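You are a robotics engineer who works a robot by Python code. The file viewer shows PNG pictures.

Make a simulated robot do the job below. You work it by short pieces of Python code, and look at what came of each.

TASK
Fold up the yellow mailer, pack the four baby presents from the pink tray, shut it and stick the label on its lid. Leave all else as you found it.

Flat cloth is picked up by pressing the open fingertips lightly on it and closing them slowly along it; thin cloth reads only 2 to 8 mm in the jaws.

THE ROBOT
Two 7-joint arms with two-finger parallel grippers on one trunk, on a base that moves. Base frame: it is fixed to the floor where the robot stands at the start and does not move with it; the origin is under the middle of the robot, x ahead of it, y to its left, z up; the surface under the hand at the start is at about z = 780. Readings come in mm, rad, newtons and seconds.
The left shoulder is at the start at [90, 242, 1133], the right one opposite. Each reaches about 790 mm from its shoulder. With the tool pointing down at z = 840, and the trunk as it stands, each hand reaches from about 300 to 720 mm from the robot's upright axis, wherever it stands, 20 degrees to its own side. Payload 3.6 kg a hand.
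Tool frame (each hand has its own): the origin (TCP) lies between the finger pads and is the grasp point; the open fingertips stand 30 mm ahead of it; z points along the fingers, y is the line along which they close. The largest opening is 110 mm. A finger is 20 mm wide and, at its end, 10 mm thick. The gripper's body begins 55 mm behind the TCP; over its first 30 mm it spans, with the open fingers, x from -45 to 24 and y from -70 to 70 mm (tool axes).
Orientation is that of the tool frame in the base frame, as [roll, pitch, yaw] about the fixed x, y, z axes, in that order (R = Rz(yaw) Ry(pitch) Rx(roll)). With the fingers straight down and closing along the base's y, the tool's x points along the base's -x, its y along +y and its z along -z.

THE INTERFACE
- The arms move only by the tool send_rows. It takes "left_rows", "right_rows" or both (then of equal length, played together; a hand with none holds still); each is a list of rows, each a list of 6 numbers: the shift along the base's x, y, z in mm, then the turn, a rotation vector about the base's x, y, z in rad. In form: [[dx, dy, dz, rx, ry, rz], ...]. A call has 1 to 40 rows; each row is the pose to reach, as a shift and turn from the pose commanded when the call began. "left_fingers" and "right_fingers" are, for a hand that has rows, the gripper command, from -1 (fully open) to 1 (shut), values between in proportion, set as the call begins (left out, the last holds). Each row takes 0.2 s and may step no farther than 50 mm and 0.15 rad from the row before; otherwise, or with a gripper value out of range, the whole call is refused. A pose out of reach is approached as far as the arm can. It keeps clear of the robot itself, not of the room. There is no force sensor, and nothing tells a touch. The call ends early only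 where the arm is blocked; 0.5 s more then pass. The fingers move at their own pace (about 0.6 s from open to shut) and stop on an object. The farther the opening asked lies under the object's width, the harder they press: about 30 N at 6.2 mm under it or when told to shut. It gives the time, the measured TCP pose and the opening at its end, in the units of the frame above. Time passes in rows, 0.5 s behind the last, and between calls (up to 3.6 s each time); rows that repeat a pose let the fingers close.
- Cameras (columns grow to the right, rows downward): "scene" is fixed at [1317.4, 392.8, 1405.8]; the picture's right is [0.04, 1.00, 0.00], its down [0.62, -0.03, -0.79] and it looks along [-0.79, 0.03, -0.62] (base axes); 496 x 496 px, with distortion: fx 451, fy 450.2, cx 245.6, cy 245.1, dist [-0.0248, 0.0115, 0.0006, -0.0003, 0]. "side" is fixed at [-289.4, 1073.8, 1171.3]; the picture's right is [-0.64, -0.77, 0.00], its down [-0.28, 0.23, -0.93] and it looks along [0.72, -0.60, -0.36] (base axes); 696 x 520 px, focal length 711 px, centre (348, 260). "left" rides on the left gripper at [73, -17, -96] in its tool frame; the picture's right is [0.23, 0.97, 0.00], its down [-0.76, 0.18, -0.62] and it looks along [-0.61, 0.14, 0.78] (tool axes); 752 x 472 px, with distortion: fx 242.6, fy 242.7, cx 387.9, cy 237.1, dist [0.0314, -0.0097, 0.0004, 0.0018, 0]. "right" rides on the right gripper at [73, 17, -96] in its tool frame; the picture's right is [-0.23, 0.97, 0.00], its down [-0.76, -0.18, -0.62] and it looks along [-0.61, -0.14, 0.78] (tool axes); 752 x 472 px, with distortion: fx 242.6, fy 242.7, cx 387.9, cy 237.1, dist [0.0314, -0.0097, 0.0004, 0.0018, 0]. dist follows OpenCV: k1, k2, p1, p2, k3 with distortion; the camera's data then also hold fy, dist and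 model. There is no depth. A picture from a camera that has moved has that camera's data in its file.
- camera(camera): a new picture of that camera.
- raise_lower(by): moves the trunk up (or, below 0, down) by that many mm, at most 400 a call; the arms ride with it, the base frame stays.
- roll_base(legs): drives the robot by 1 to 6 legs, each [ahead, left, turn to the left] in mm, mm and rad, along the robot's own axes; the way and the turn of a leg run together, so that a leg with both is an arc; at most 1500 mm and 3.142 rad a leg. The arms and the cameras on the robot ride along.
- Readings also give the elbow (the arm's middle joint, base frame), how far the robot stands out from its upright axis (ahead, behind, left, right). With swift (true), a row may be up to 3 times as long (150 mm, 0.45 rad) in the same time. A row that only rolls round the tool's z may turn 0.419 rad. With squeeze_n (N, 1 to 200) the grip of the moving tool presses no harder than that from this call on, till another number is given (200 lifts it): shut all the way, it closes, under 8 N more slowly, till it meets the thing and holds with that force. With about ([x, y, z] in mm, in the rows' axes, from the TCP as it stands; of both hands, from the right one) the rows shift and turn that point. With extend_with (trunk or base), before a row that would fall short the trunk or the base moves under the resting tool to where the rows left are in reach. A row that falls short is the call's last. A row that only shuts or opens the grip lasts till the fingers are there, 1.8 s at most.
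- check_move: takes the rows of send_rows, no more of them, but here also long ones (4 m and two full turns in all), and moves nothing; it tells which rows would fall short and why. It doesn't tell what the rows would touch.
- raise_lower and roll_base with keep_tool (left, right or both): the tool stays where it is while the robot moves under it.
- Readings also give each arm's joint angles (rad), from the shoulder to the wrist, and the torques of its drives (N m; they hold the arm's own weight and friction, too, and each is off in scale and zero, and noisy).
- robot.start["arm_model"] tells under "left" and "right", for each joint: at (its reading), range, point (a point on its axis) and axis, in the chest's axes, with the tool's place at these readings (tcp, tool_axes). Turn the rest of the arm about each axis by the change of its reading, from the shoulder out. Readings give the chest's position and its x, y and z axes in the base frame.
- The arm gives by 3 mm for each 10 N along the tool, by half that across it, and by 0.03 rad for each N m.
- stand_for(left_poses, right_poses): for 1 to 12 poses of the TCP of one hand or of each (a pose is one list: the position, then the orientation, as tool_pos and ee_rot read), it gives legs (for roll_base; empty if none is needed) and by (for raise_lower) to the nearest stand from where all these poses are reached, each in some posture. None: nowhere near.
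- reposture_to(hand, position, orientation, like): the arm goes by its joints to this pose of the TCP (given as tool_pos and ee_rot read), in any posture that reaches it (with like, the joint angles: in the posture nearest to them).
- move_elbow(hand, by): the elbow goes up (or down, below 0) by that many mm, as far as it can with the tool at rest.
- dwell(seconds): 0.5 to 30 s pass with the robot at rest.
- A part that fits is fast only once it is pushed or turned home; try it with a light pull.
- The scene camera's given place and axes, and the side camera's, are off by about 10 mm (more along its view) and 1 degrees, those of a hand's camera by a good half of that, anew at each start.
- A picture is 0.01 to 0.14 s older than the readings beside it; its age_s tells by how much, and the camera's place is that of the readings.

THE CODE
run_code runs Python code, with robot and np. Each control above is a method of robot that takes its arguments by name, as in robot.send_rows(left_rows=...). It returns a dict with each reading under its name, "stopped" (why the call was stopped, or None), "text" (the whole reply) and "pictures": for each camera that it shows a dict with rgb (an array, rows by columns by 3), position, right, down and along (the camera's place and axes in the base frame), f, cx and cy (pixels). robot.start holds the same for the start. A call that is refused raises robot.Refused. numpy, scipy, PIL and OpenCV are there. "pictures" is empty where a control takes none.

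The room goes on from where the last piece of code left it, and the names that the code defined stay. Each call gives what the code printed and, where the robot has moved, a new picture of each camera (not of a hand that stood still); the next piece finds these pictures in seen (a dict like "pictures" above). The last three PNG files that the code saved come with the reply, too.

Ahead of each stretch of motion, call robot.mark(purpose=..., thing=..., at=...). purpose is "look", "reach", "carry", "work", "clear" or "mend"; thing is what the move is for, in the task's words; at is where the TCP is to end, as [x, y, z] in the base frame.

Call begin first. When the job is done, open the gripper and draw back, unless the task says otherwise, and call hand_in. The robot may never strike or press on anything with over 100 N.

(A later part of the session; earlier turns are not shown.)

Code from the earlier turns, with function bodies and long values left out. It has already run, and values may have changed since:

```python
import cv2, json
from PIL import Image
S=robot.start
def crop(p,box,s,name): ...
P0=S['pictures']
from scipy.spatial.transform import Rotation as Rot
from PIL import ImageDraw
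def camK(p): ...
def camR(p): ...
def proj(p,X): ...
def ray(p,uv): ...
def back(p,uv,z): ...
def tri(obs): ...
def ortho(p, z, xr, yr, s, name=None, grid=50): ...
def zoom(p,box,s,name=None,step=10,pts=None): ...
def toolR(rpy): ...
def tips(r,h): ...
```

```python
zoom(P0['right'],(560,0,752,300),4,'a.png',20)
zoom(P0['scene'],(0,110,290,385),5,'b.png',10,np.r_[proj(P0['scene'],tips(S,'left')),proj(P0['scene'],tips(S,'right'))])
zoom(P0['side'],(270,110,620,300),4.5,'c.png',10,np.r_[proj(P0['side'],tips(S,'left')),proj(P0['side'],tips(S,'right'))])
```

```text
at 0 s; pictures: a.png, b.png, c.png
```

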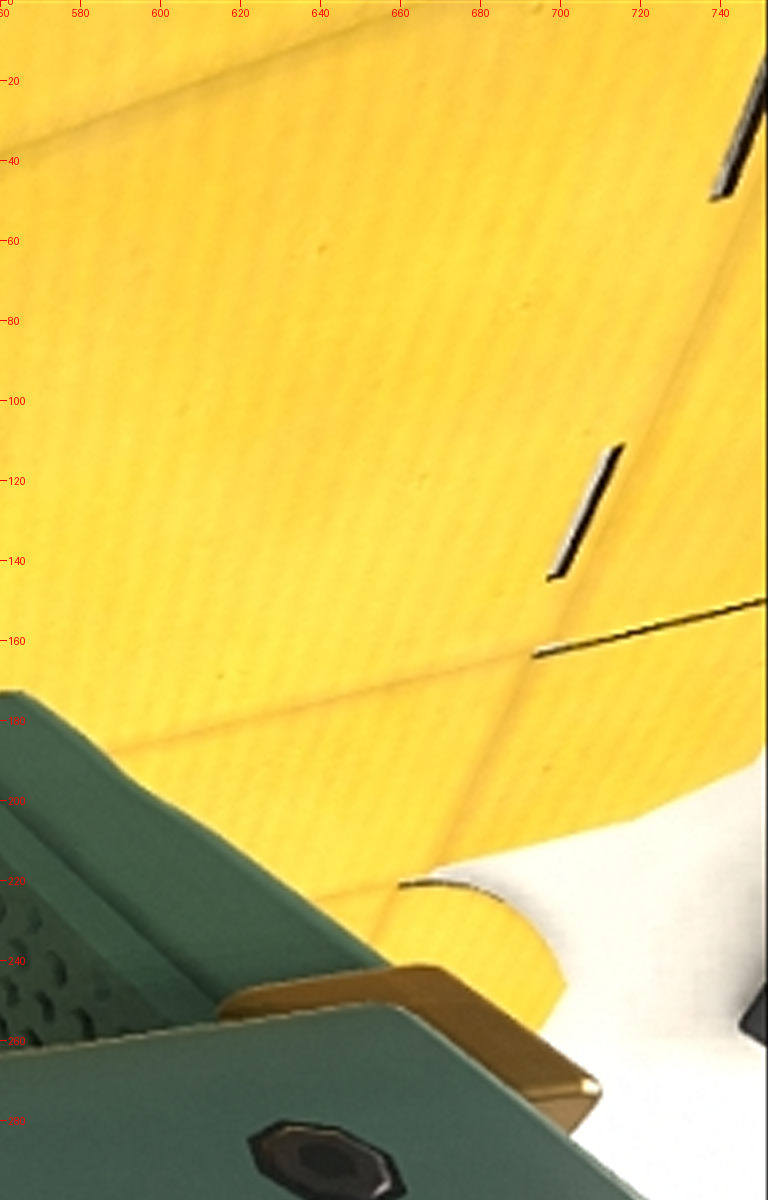

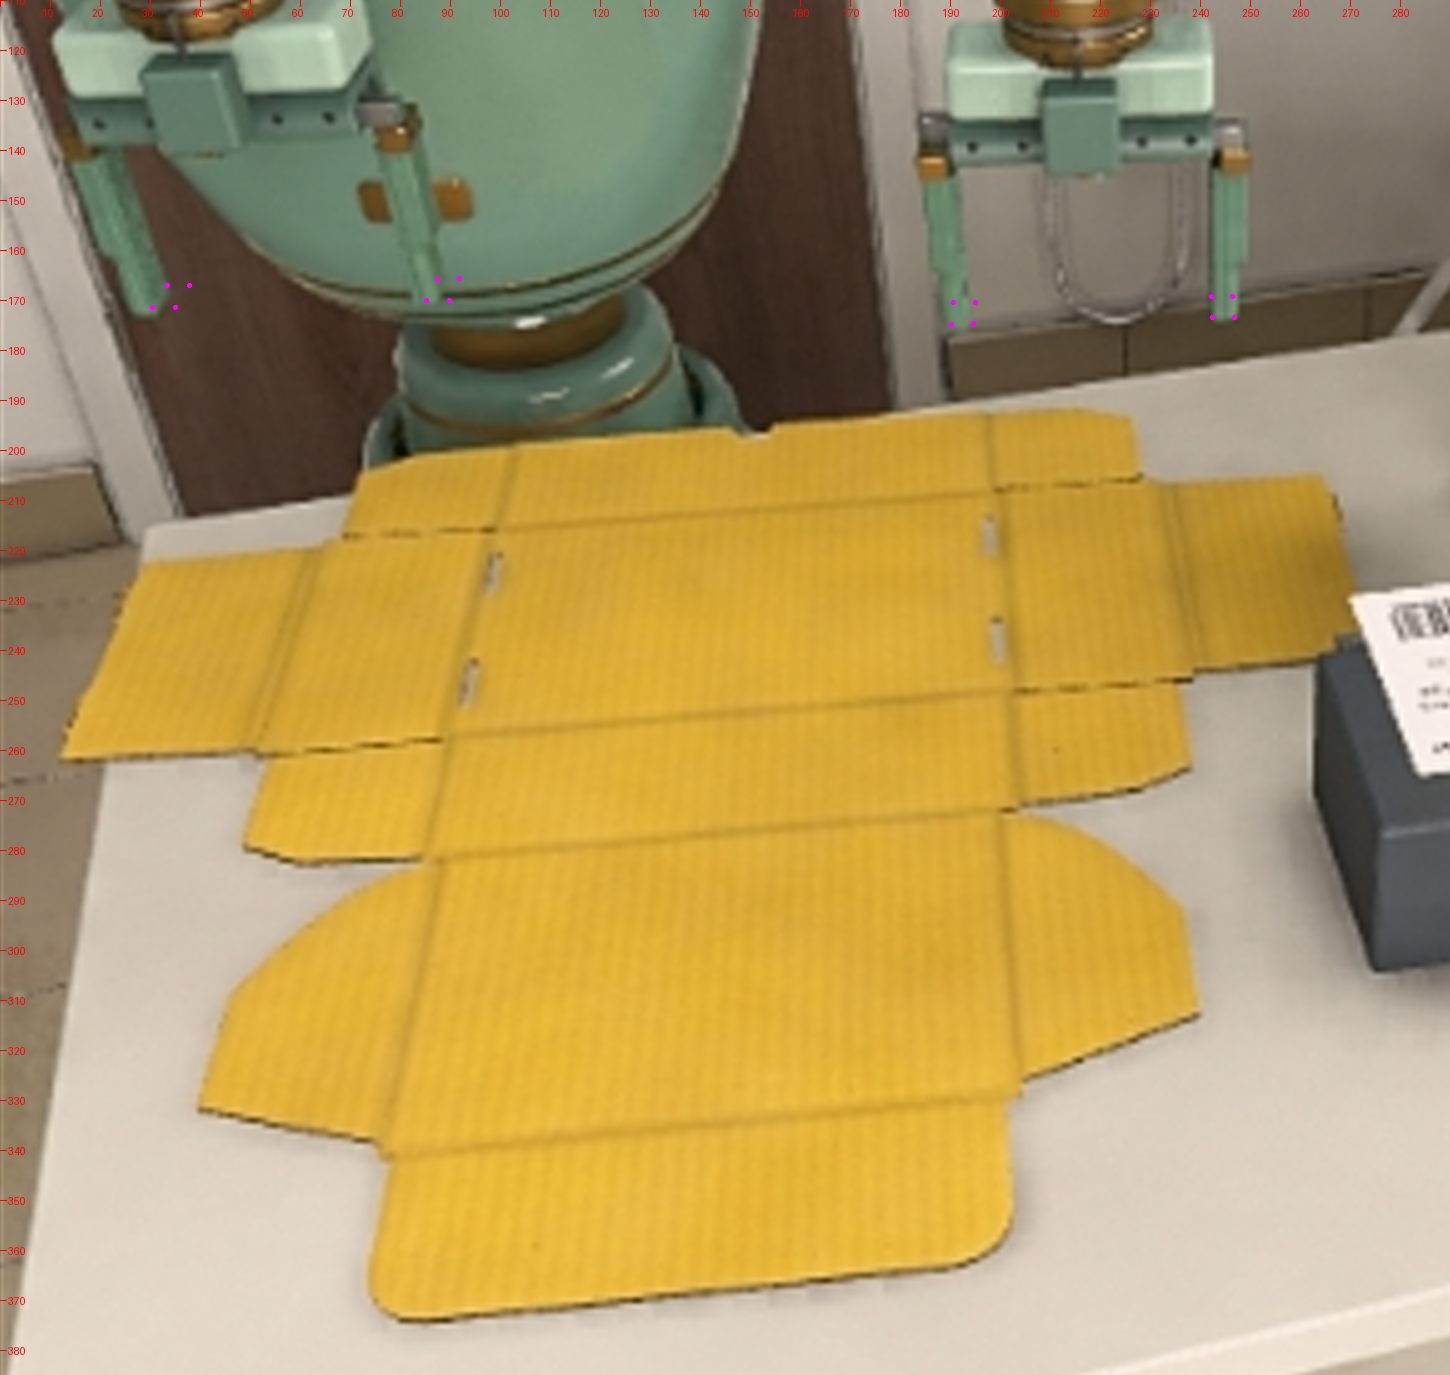

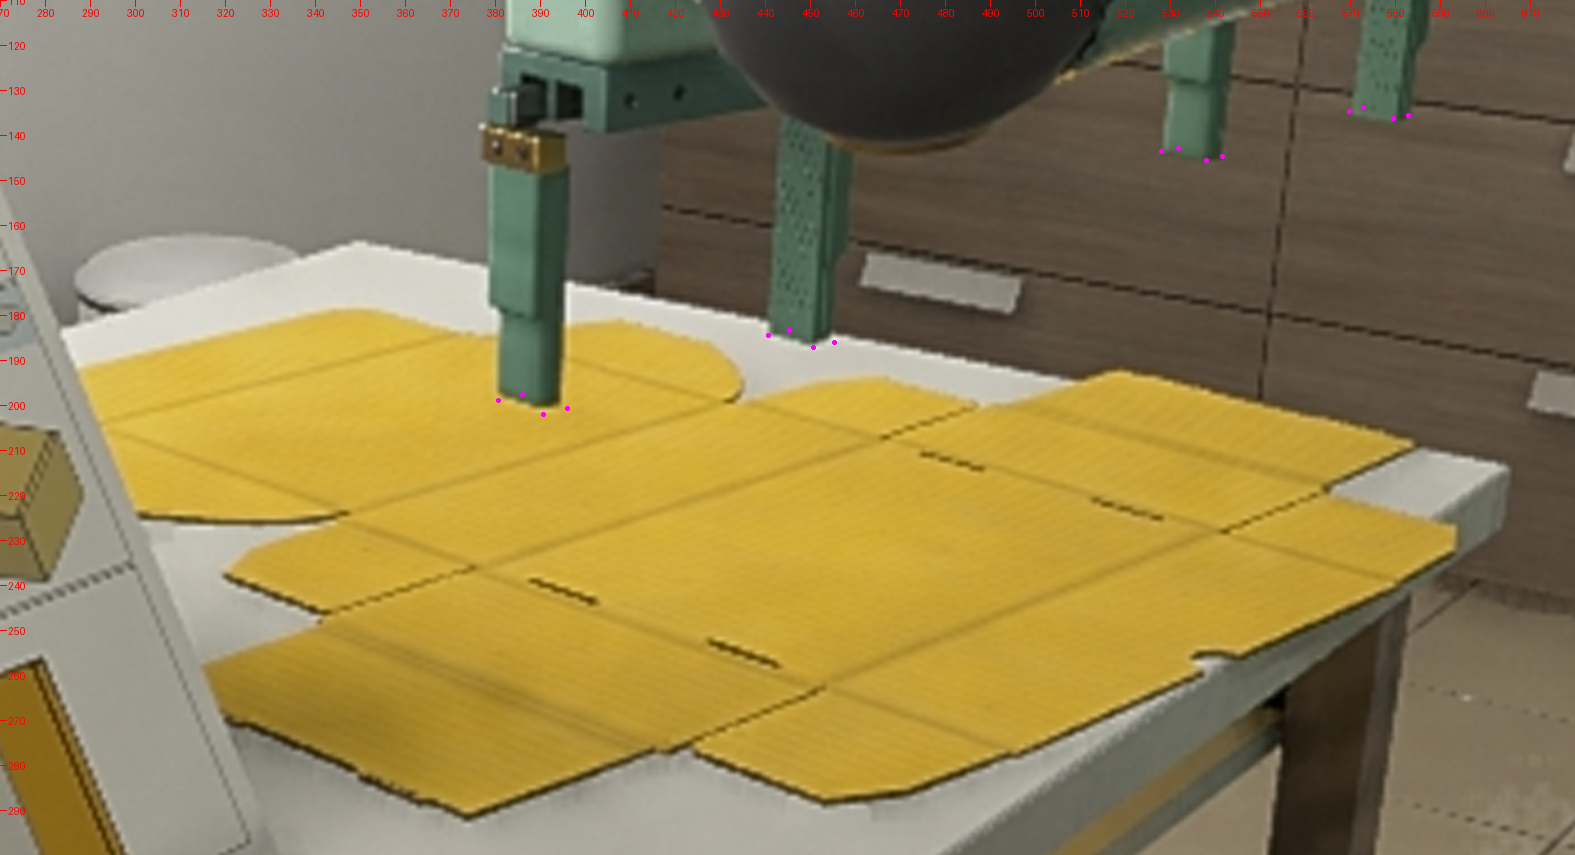

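```python
from scipy.optimize import least_squares
OB={'left':dict(LFn=(339,125),LFf=(338,159.2),LBn=(336.5,202),LBf=(335.75,224.2),cLF=(345.2,98.2),cLB=(339.2,239),Lin=(515.2,137.5),Lif=(462.2,250),RFn=(59.5,75.7),RFf=(81.7,117),RBn=(111.2,169.2),RBf=(127,196.2),cRF=(38.7,42.5),cRB=(133.5,212.5),RBe=(91.2,241.2),Rw=(135.2,285.2),LBe=(387.5,275)),
'right':dict(RFn=(453.7,103.7),RFf=(458,137.7),RBn=(463.5,181),RBf=(466.7,203.7),cRF=(446,78.2),cRB=(465.5,219),Rin=(293.2,142.7),Rif=(349,243.2),RBe=(420.2,261),T=(267,108.7),LFf=(740,49.5),LBn=(714,111.5),LBf=(698.7,144.5),cLB=(693.2,163.7),Lw=(701.7,246.5)),
'scene':dict(LFn=(197.6,212.8),LFf=(198.2,221.2),LBn=(199.2,233.6),LBf=(199.8,242.8),RFn=(99.4,220.4),RFf=(97.8,228.8),RBn=(94.8,241.6),RBf=(93,251.2),cLF=(199.2,208),cLB=(202.4,248.2),cRF=(99.4,215.8),cRB=(88.6,257.8),Rin=(28.2,223),Rif=(12.2,261.4),Lin=(264.6,205),RBe=(48.8,279.2),LBe=(238.4,263.6),Rw=(46.2,309),Lw=(236.8,291.6),T=(29.2,215.2)),
'side':dict(LFn=(443.1,257.8),LFf=(427.6,252.2),LBn=(402.7,243.8),LBf=(387.6,238.7),RFn=(528.4,225.3),RFf=(512.7,220.9),RBn=(488.7,214.2),RBf=(474.4,210.7),cLF=(453.1,262.7),cLB=(375.8,236),cRF=(541.6,228.2),cRB=(465.6,207.3),Rin=(584.4,208),Rif=(518.9,192.2),Lin=(374.2,291.1),LBe=(319.6,237.3),RBe=(466.4,193.8),T=(605.1,213.6))}
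def tp(r,h,v): return np.array(r[h+'_tool_pos'])+toolR(r[h+'_ee_rot'])@np.array(v,float)
KN={'left':[(tp(S,'left',(10,-55,30)),(305.5,172)),(tp(S,'left',(-10,-55,30)),(305.2,200)),(tp(S,'left',(10,55,30)),(486.5,211.5)),(tp(S,'left',(-10,55,30)),(473.2,234.5))],
'right':[(tp(S,'right',(10,-55,30)),(298,199.7)),(tp(S,'right',(-10,-55,30)),(312.2,225.2)),(tp(S,'right',(10,55,30)),(501.7,155.2)),(tp(S,'right',(-10,55,30)),(500,188.7))],
'scene':[(tp(S,'left',(-10,-60,30)),(191.2,175.2)),(tp(S,'left',(-10,60,30)),(245,174.2)),(tp(S,'right',(-10,-60,30)),(29.2,173.2)),(tp(S,'right',(-10,60,30)),(85.2,171.2))],
'side':[(tp(S,'left',(10,65,30)),(390.7,200.2)),(tp(S,'left',(10,-55,30)),(450.4,186.2)),(tp(S,'right',(10,65,30)),(538.4,144.9)),(tp(S,'right',(10,-55,30)),(580.2,136.7))]}
def adj(p,c):
    R=camR(p); q=dict(p); q['position']=np.array(p['position'])+R.T@c[:3]
    R2=Rot.from_rotvec(c[3:6]).as_matrix()@R
    q['right'],q['down'],q['along']=R2; return q
cams=['left','right','scene','side']; names=sorted({n for c in OB.values() for n in c})
def unpack(x):
    C={c:x[6*i:6*i+6] for i,c in enumerate(cams)}; z=x[24]
    X={n:x[25+3*i:28+3*i] for i,n in enumerate(names)}; return C,z,X
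def res(x):
    C,z,X=unpack(x); r=[]
    for c in cams:
        q=adj(P0[c],C[c]); k=0.6 if c in('left','right') else 1
        r+=list(C[c][:3]/(np.array([8,8,14])*k)); r+=list(C[c][3:]/(0.0175*k))
        for n,uv in OB[c].items(): r+=list((proj(q,X[n])[0]-uv)/0.6)
        for Y,uv in KN[c]: r+=list((proj(q,Y)[0]-uv)/1.0)
    for n in names: r.append((X[n][2]-z+(2 if n=='T' else 0))/(0.3 if n[:2] in('LF','LB','RF','RB','cL','cR') and n[-1]!='e' else 5))
    return np.array(r)
x0=np.r_[np.zeros(24),782,np.concatenate([back(P0['scene'],OB['scene'].get(n,(270,240)),782)[0] for n in names])]
sol=least_squares(res,x0,x_scale='jac',loss='soft_l1'); CAL,z0,XP=unpack(sol.x)
print(sol.cost,z0)
np.set_printoptions(precision=3,suppress=True,linewidth=150)
for c in cams:
    print(c,CAL[c]); q=adj(P0[c],CAL[c]); print([np.round(proj(q,Y)[0]-uv,1) for Y,uv in KN[c]])
for n in names: print(n,XP[n].round(1))
```

```text
20.18862876172365 781.2068667035558
left [-5.626 -1.161 -6.539  0.003  0.003  0.011]
[array([ 0.4, -1.3]), array([-0.1,  1.1]), array([ 0.3, -0.8]), array([-1. ,  0.8])]
right [-2.921  3.01   9.478  0.008  0.007 -0.003]
[array([ 0.2, -0.8]), array([0.9, 1.4]), array([-0.2, -1.3]), array([-0.6,  0.7])]
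scene [-6.616 -5.693 16.471  0.003 -0.005 -0.008]
[array([ 0.4, -0.2]), array([-0. , -0.9]), array([-0.4, -0.3]), array([-0.4, -0.1])]
side [ 3.051  1.073 -5.345  0.004  0.002  0.014]
[array([-0.4, -0.5]), array([ 0.3, -0.6]), array([0. , 0.5]), array([-0.,  0.])]
LBe [580.2 407.4 780.3]
LBf [505.4 324.2 781.2]
LBn [472.7 321.9 781.3]
LFf [422.  317.8 781.2]
LFn [389.6 315.4 781.3]
Lif [507.  492.6 781.2]
Lin [361.8 480.9 780.8]
Lw [666.5 400.6 781.8]
RBe [607.7  19.8 781.6]
RBf [522.7  91.5 781.2]
RBn [490.5  88.8 781.3]
RFf [439.6  84.9 781.2]
RFn [407.   82.5 781.2]
Rif [549.5 -72.9 782. ]
Rin [405.1 -84.7 780.9]
Rw [692.8  39.9 780.8]
T [369.8 -95.5 778. ]
cLB [528.1 330.  781.1]
cLF [366.5 318.4 781.2]
cRB [546.   89.2 781.1]
cRF [384.8  77.1 781.1]
at 0 s; pictures: none, as the robot has not moved
```

```python
def C(p,name): return adj(p,CAL[name])
class Frame:
    def __init__(s,x,y,a,z=779.):
        s.o=np.array([x,y,z],float); s.a=a; s.R=Rot.from_euler('z',a).as_matrix()
    def w(s,p): return np.array(p,float)@s.R.T+s.o
    def l(s,p): return (np.array(p,float)-s.o)@s.R
def orthoF(p,F,h,ur,vr,s,name=None,grid=20):
    us=np.arange(ur[1],ur[0],-1/s); vs=np.arange(vr[1],vr[0],-1/s)
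    V,U=np.meshgrid(vs,us)
    uv=proj(p,F.w(np.c_[U.ravel(),V.ravel(),np.full(U.size,h)])).astype(np.float32)
    im=cv2.remap(p['rgb'],uv[:,0].reshape(U.shape),uv[:,1].reshape(U.shape),cv2.INTER_CUBIC)
    I=Image.fromarray(im); d=ImageDraw.Draw(I)
    if grid:
        for x in range(int(np.ceil(ur[0]/grid))*grid,int(ur[1]),grid):
            d.text((2,(ur[1]-x)*s-5),str(x),fill=(255,0,0))
            for y in range(int(np.ceil(vr[0]/grid))*grid,int(vr[1]),grid):
                u,v=(vr[1]-y)*s,(ur[1]-x)*s
                d.line([u-2,v,u+2,v],fill=(255,0,0)); d.line([u,v-2,u,v+2],fill=(255,0,0))
        for y in range(int(np.ceil(vr[0]/grid))*grid,int(vr[1]),grid):
            d.text(((vr[1]-y)*s-8,2),str(y),fill=(255,0,0))
    if name: I.save(name)
    return I
B0=Frame(456.2,203.4,np.radians(4.3))
Q0={k:C(P0[k],k) for k in cams}
orthoF(Q0['scene'],B0,2.2,(-200,420),(-320,420),2,'a.png')
orthoF(Q0['left'],B0,2.2,(-170,200),(-50,350),3.5,'b.png')
orthoF(Q0['right'],B0,2.2,(-170,200),(-350,50),3.5,'c.png')
```

```text
at 0 s; pictures: a.png, b.png, c.png
```

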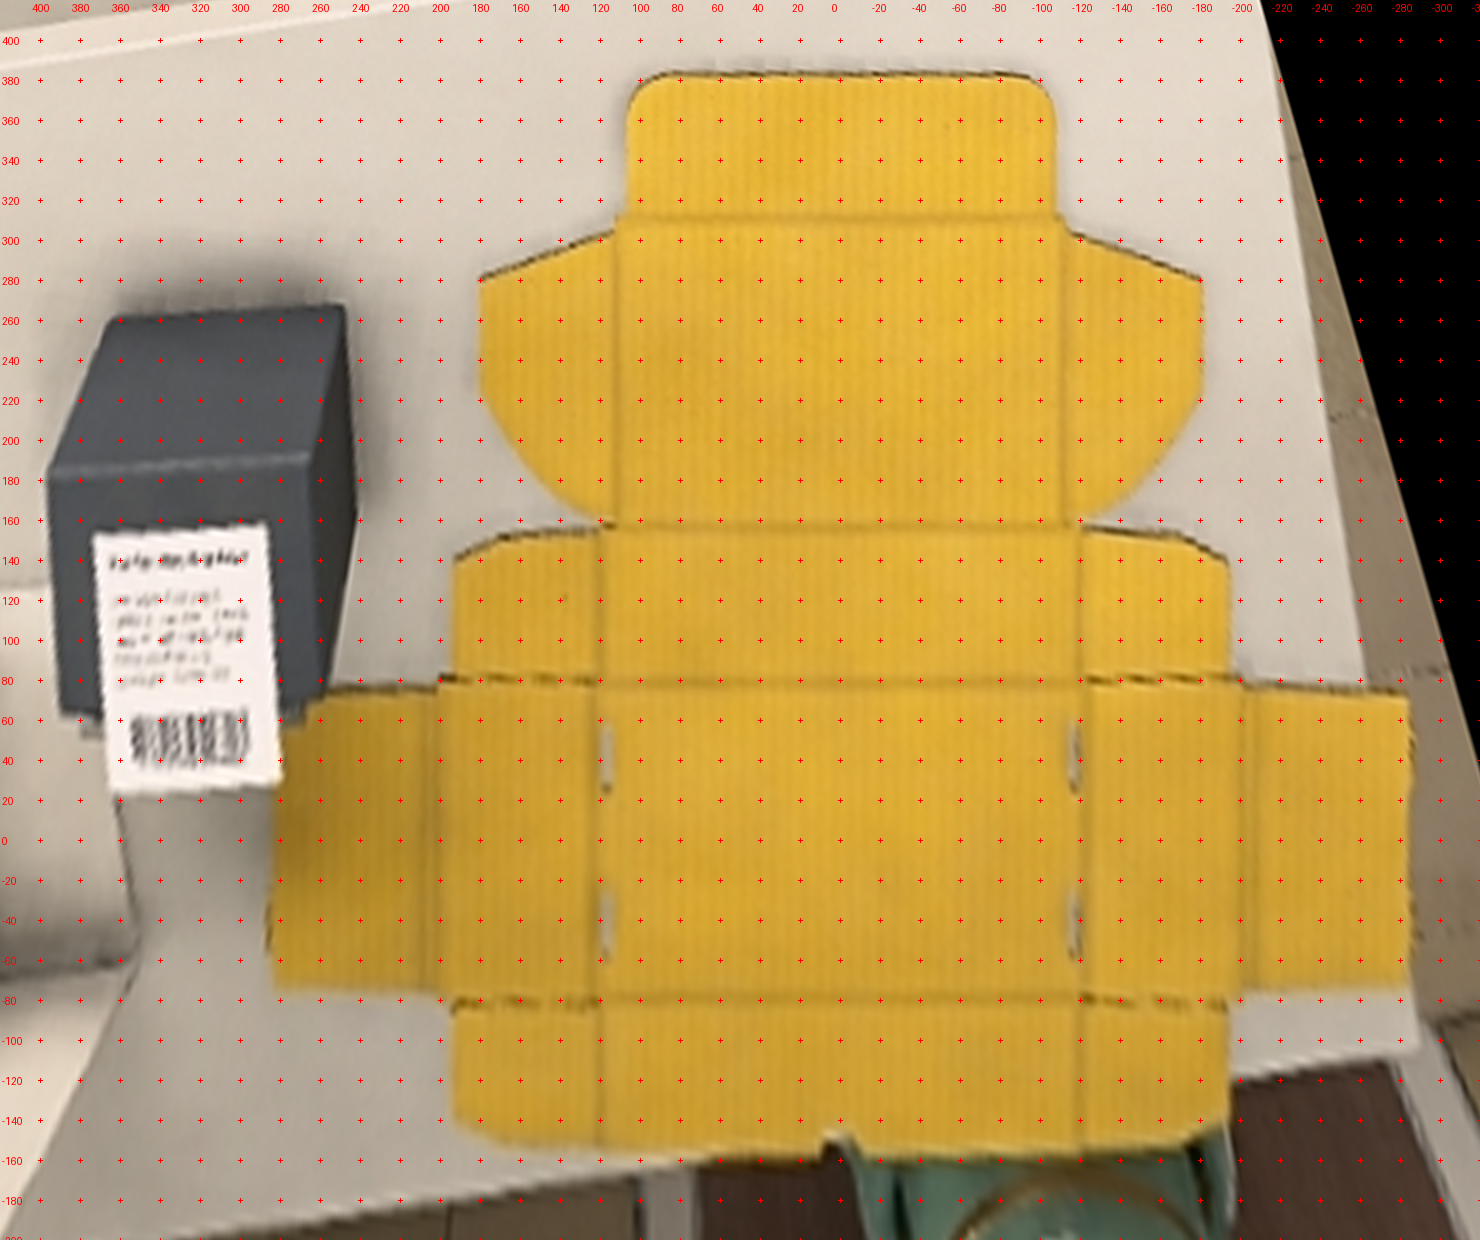

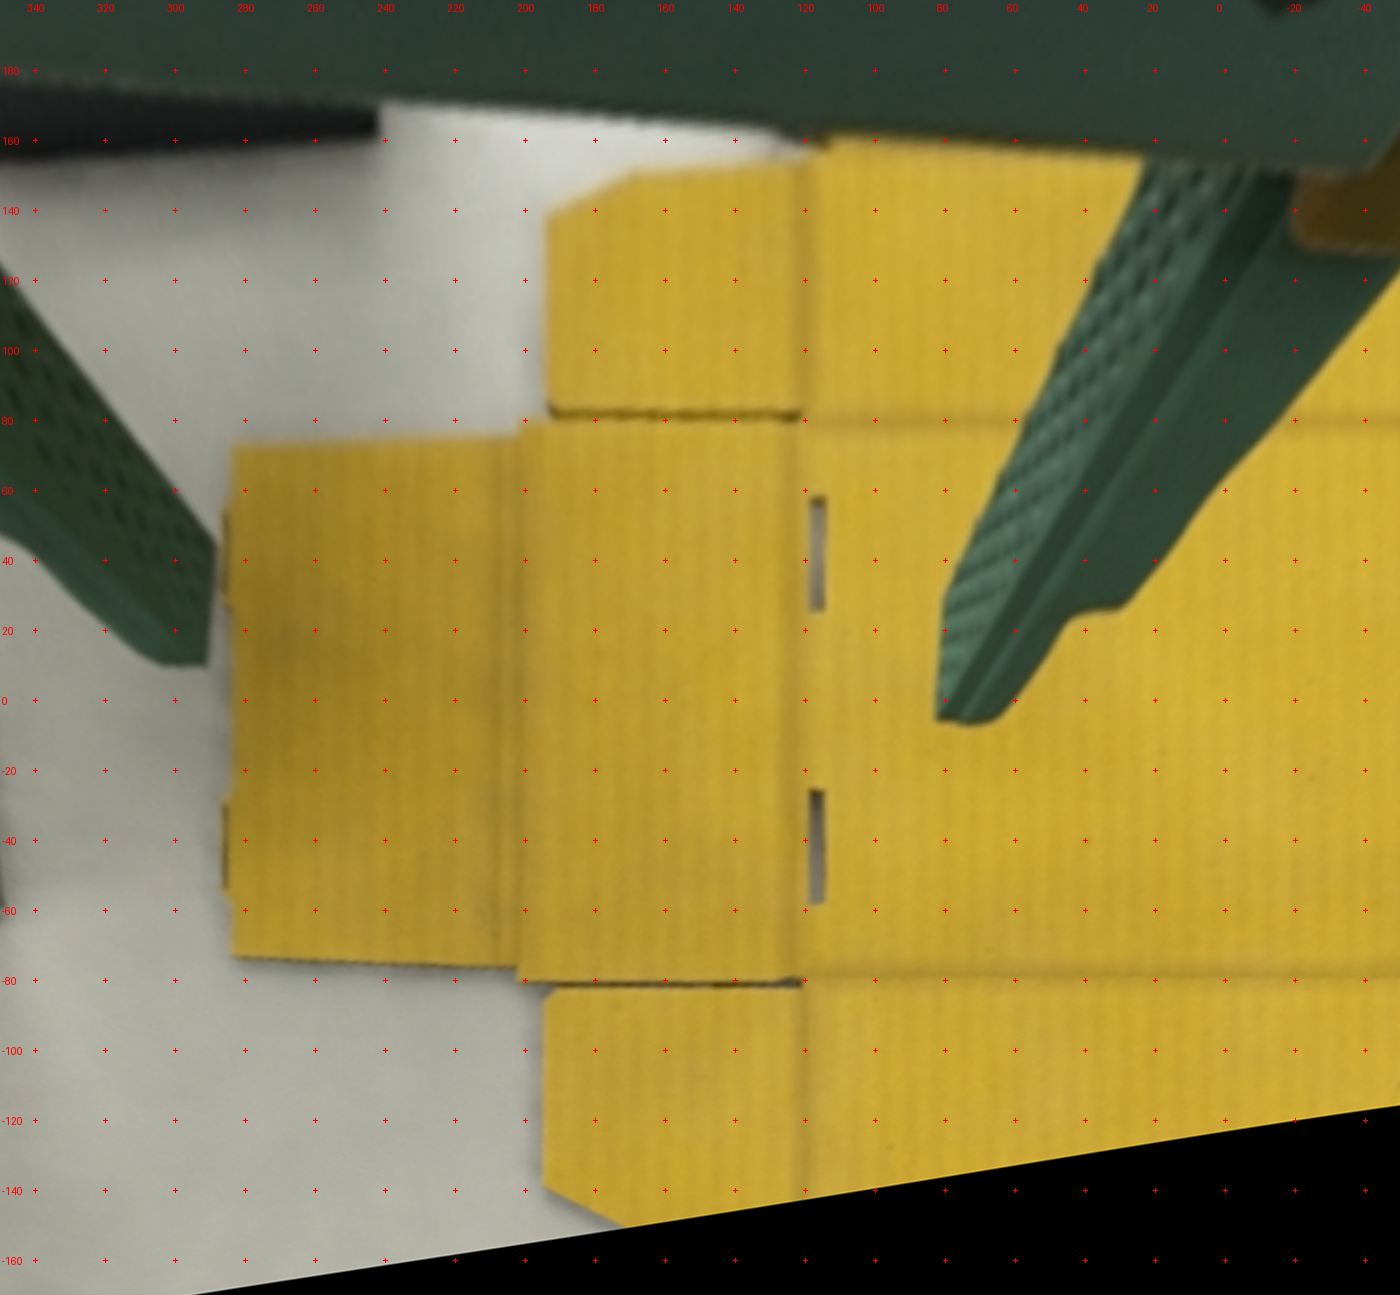

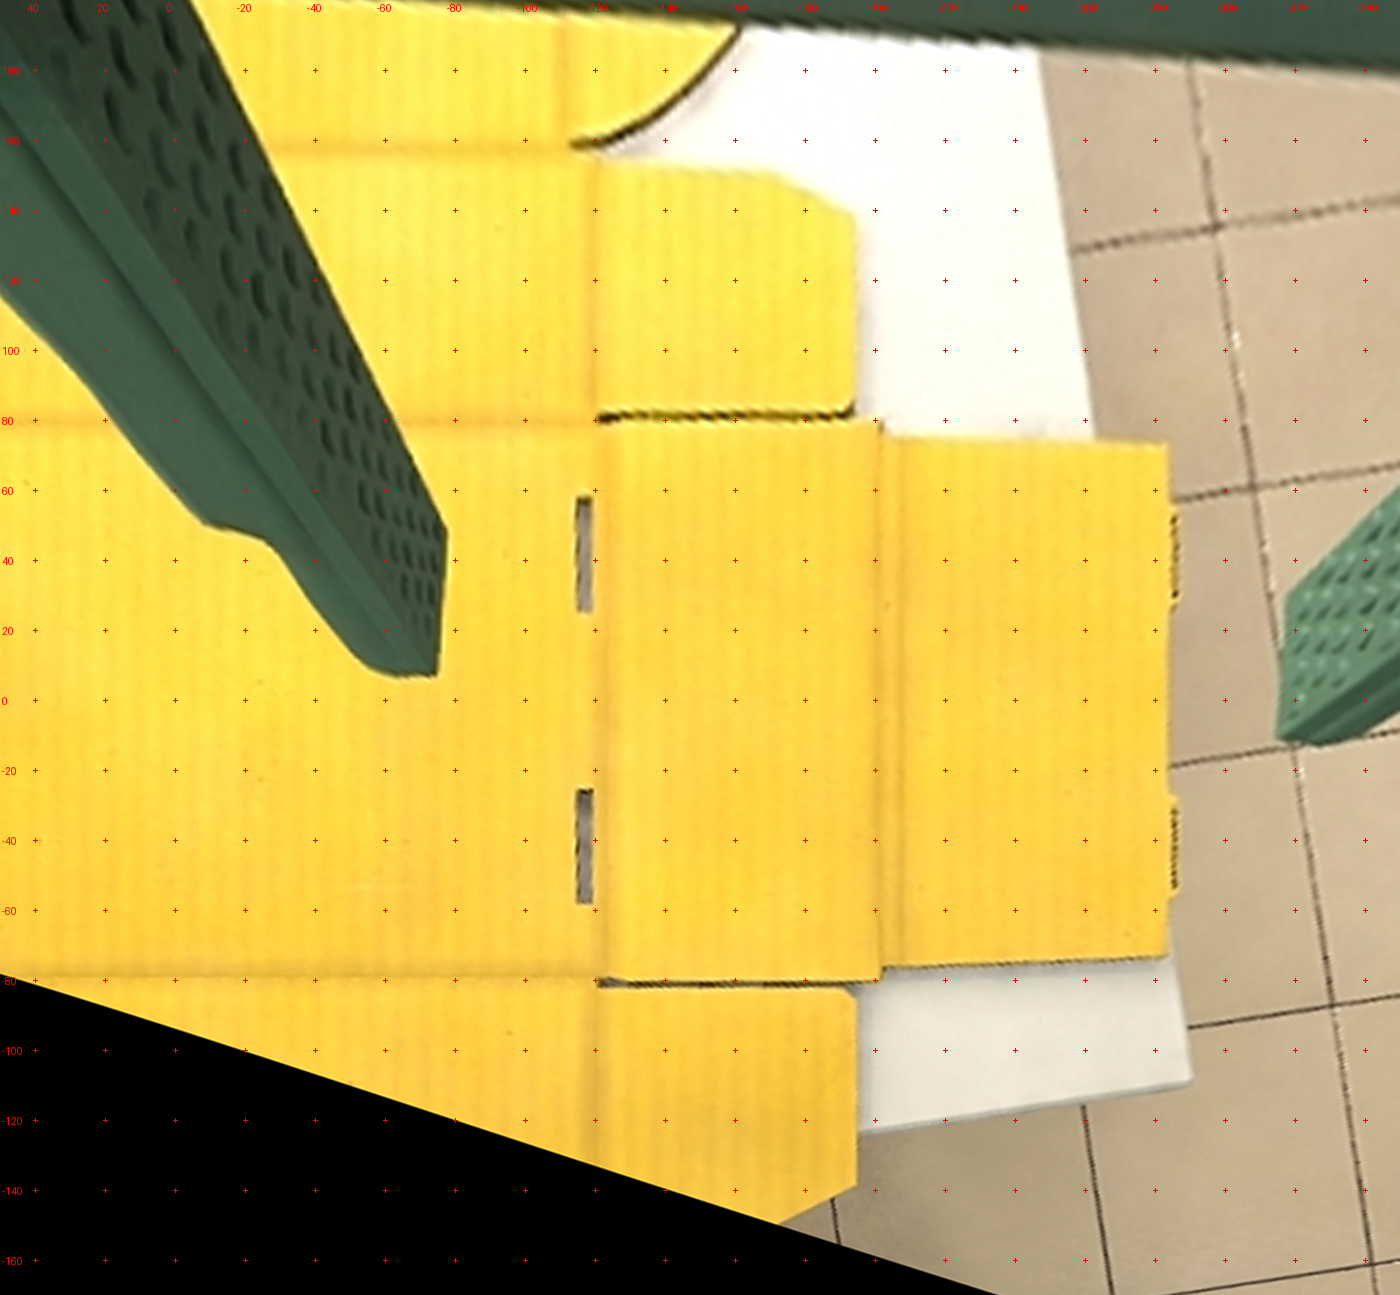

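```python
sc,sd=Q0['scene'],Q0['side']
print('sheet top right',tri([(sc,(329.5,131)),(sd,(243.5,87.5))]))
print('sheet bottom right',tri([(sc,(293.5,206)),(sd,(331,302))]))
print('sheet bottom left',back(sd,(31,458),779))
print('stand back corners',back(sc,[(333,252),(486,222)],779))
print('block bottom',back(sc,[(275,304),(334.5,296),(263.5,268)],779))
print('table',back(sc,[(29.2,215.2),(230,184),(0,440),(496,316)],779), back(sd,[(605.1,213.6),(350,163.5),(215,520)],779))
print('tray',back(sc,[(459,186),(496,215),(462,160)],790),back(sd,[(0,483),(30,510)],795))
# rectified sheet
A=tri([(sc,(293.5,206)),(sd,(331,302))])[0]; T=tri([(sc,(329.5,131)),(sd,(243.5,87.5))])[0]; Bq=back(sd,(31,458),A[2])[0]
e1=(A-Bq)/np.linalg.norm(A-Bq); e2=(T-A); print(e1@e2/np.linalg.norm(e2)); e2-=e1*(e1@e2); Hs=np.linalg.norm(e2); e2/=Hs; Ws=np.linalg.norm(A-Bq); print(Ws,Hs,e1,e2)
def rect(p,s=3.5):
    a,b=np.meshgrid(np.arange(-10,Ws+10,1/s),np.arange(Hs+5,-10,-1/s))
    uv=proj(p,Bq+a.reshape(-1,1)*e1+b.reshape(-1,1)*e2).astype(np.float32)
    return Image.fromarray(cv2.remap(p['rgb'],uv[:,0].reshape(a.shape),uv[:,1].reshape(a.shape),cv2.INTER_CUBIC))
rect(sd).save('a.png'); rect(Q0['left']).save('b.png')
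zoom(sc,(250,210,350,315),10,'c.png')
```

```text
sheet top right (array([ 511.027,  584.068, 1042.727]), [1.3, 1.3])
sheet bottom right (array([369.069, 551.334, 781.129]), [1.4, 1.4])
sheet bottom left [[278.78  956.348 779.   ]]
stand back corners [[ 552.31   614.198  779.   ]
 [ 460.57  1001.994  779.   ]]
block bottom [[701.292 472.074 779.   ]
 [686.332 589.628 779.   ]
 [596.496 458.819 779.   ]]
table [[370.178 -95.689 779.   ]
 [251.448 397.541 779.   ]
 [951.18   47.771 779.   ]
 [755.391 878.968 779.   ]] [[367.    -92.429 779.   ]
 [947.304  38.222 779.   ]
 [109.947 869.275 779.   ]]
tray [[ 312.671  996.719  790.   ]
 [ 448.558 1028.841  790.   ]
 [ 171.394 1067.065  790.   ]] [[237.773 990.498 795.   ]
 [190.695 981.695 795.   ]]
-0.00016061404255711932
416.2684126490984 299.42822735785865 [ 0.224 -0.975  0.   ] [0.474 0.109 0.874]
at 0 s; pictures: a.png, b.png, c.png
```

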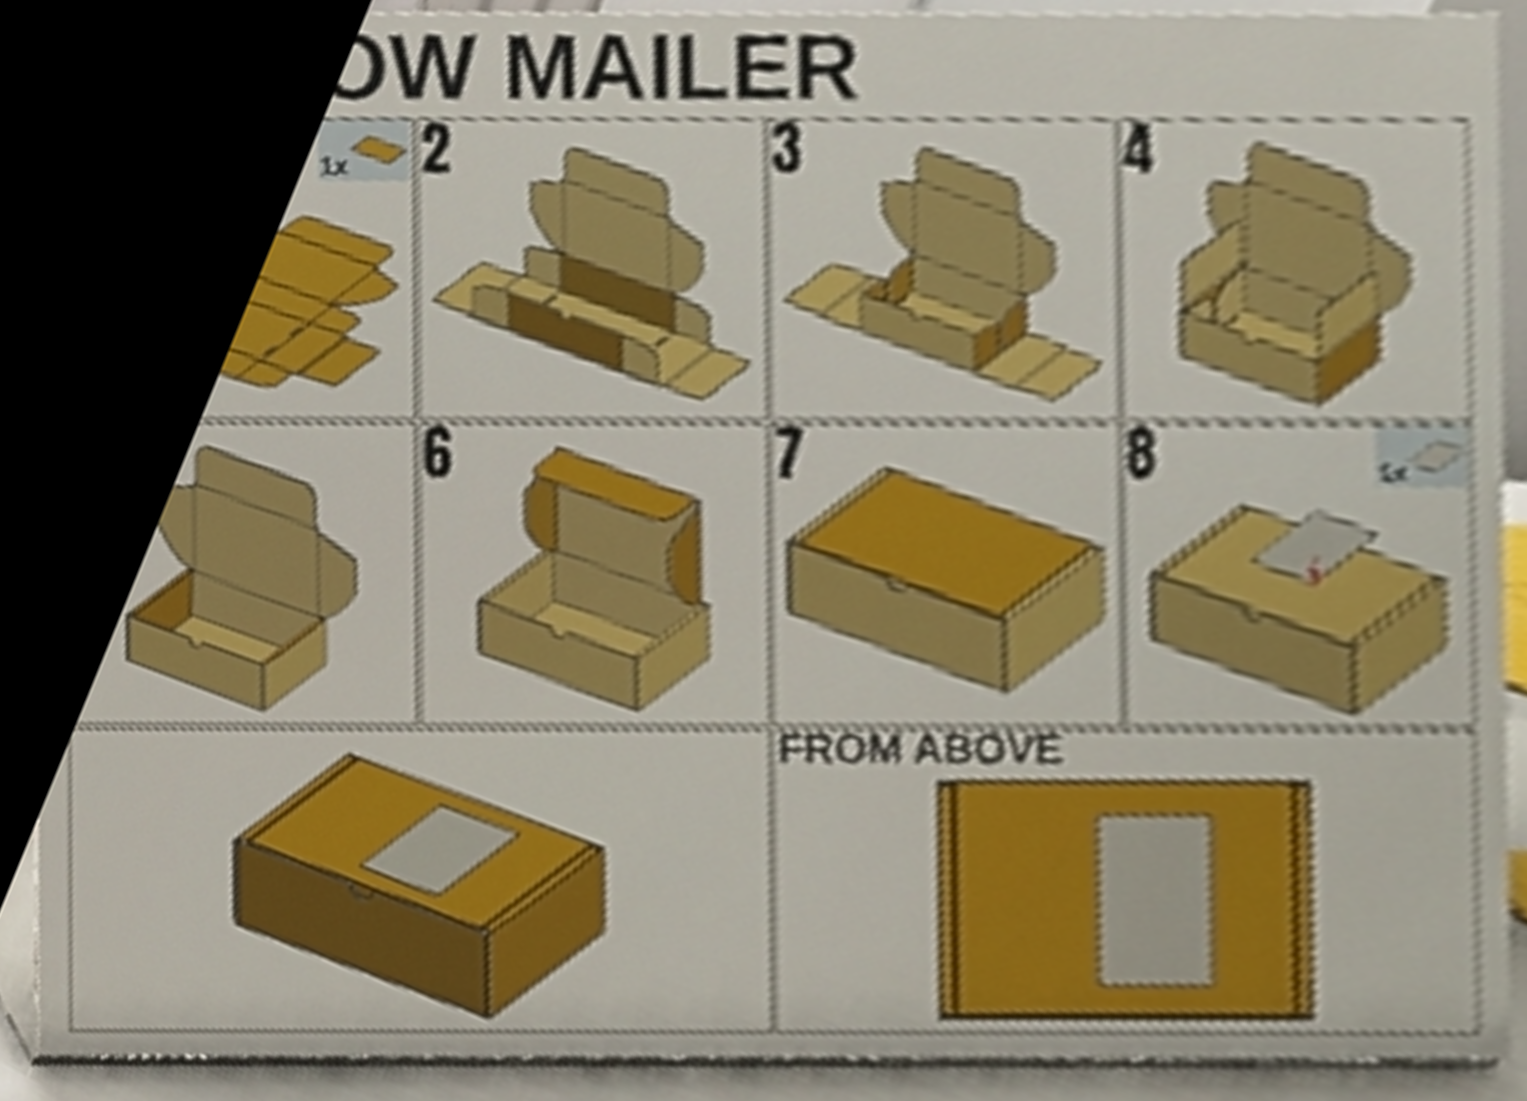

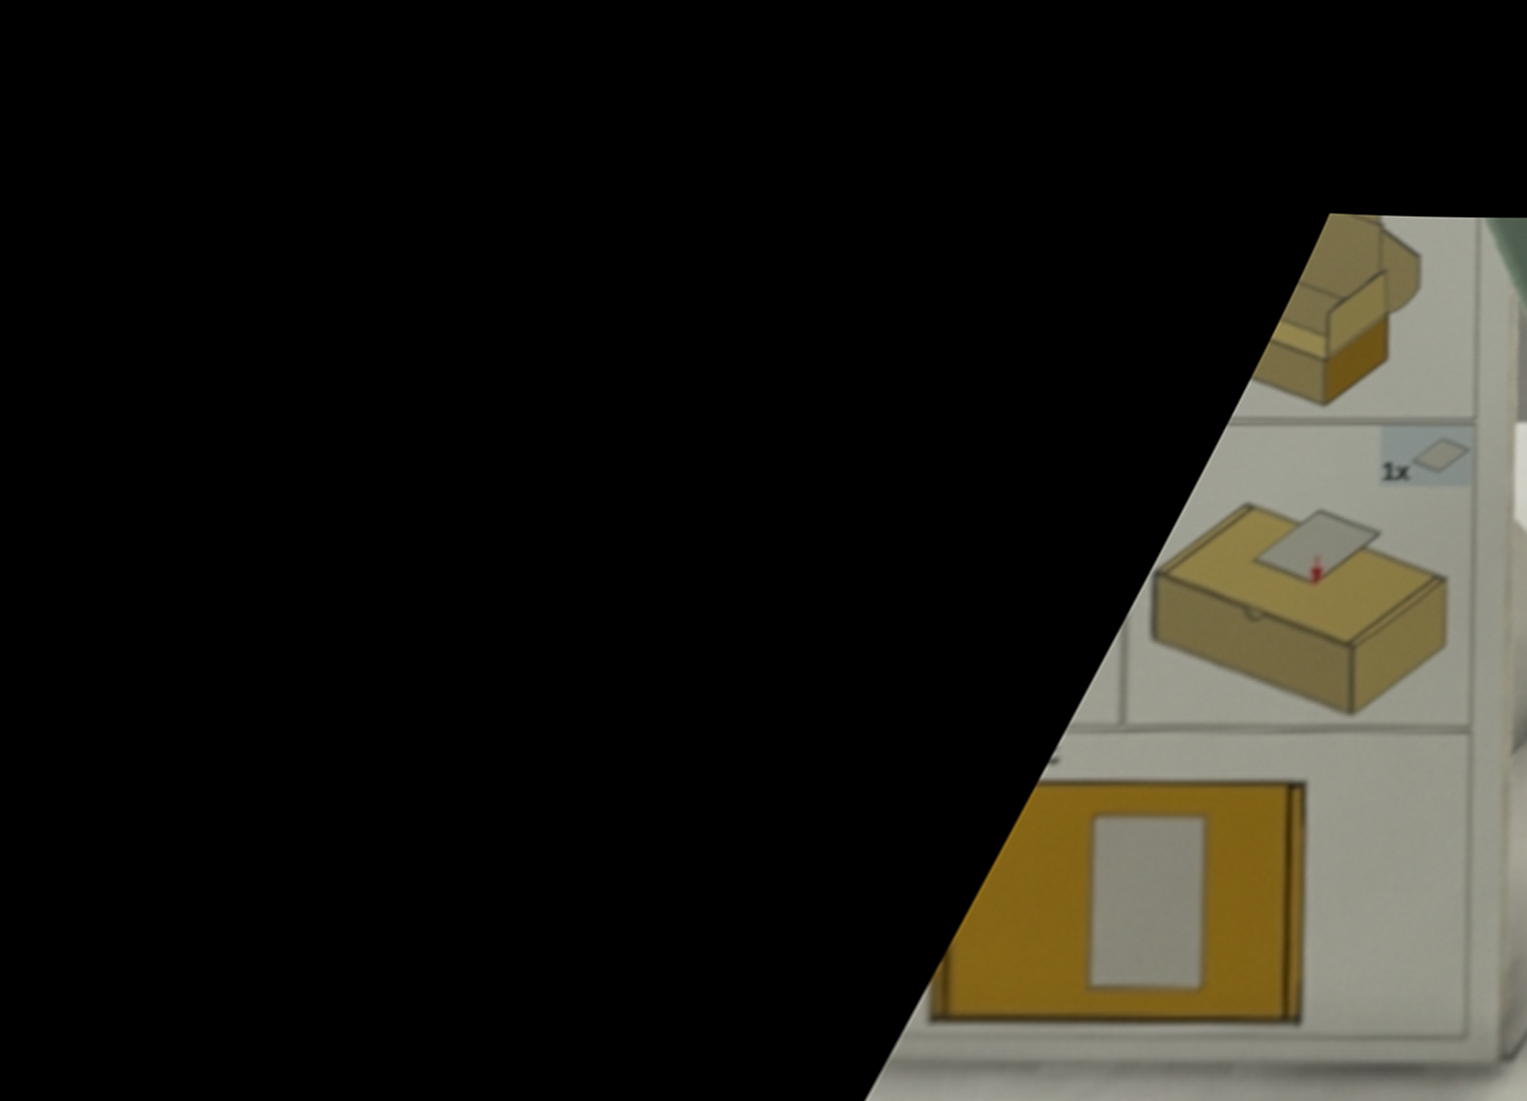

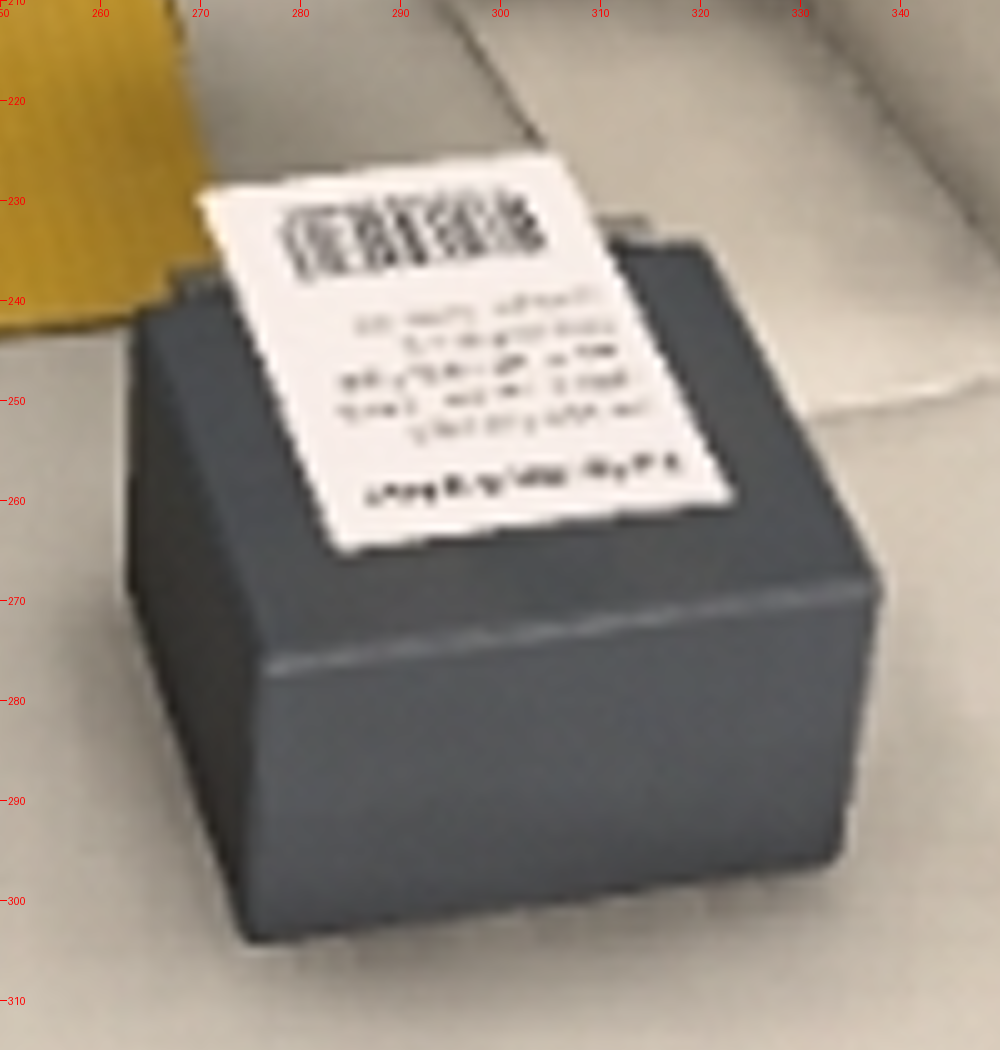

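```python
def boxpts(b):
    return np.array([[x,y,z] for x in b[0] for y in b[1] for z in b[2]],float)
EDG=[(i,j) for i in range(8) for j in range(i+1,8) if bin(i^j).count('1')==1]
def handboxes(h,w):
    s=-1 if h=='left' else 1; w=w/2
    return [((-10,10),(w,w+10),(5,30)),((-10,10),(-w-10,-w),(5,30)),((-11,11),(w,w+15),(-55,5)),((-11,11),(-w-15,-w),(-55,5)),
      ((-24,24),(-max(56,w+15),max(56,w+15)),(-85,-55)),((-45,-24),(-15,15),(-92,-58)),((-30,30),(-56,56),(-115,-85)),((-38,38),(-38,38),(-230,-115)),((30,90),(s*17-20,s*17+20),(-120,-85))]
def drawlines(I,p,segs,box,s,col=(255,0,255)):
    d=ImageDraw.Draw(I)
    for a,b in segs:
        uv=proj(p,np.linspace(a,b,6))
        if (uv<-5000).any(): continue
        uv=(uv-np.array(box[:2]))*s
        d.line([tuple(q) for q in uv],fill=col,width=1)
    return I
def handsegs(h,p,R,w):
    out=[]
    for b in handboxes(h,w):
        X=boxpts(b)@R.T+p; out+=[(X[i],X[j]) for i,j in EDG]
    return out
segs=sum([handsegs(h,np.array(S[h+'_tool_pos']),toolR(S[h+'_ee_rot']),110) for h in('left','right')],[])
bx=(0,30,310,190); drawlines(zoom(sc,bx,5),sc,segs,bx,5).save('a.png')
bx=(360,0,640,210); drawlines(zoom(sd,bx,5),sd,segs,bx,5).save('b.png')
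R0=np.diag([-1.,1,-1])
def ori(yaw=0,tu=0,tv=0,F=None):
    # yaw about vertical, then lean: tu>0 fingers point forward (+u), tv>0 fingers point left (+v)
    F=F or B
    return F.R@Rot.from_euler('x',tv,degrees=True).as_matrix()@Rot.from_euler('y',-tu,degrees=True).as_matrix()@Rot.from_euler('z',yaw,degrees=True).as_matrix()@R0
B=B0
def P6(p,R): return list(map(float,p))+list(map(float,Rot.from_matrix(R).as_euler('xyz')))
print(robot.stand_for(left_poses=[P6(B.w((20,55,32)),ori())],right_poses=[P6(B.w((-168,-75,20)),ori(tv=25)),P6(B.w((110,-200,30)),ori())])['text'])
```

```text
legs: [[0.0, 75.0, 0.0], [0.0, 0.0, 0.262]]
by: 0.0
at 0 s; pictures: scene, side, a.png, b.png
```

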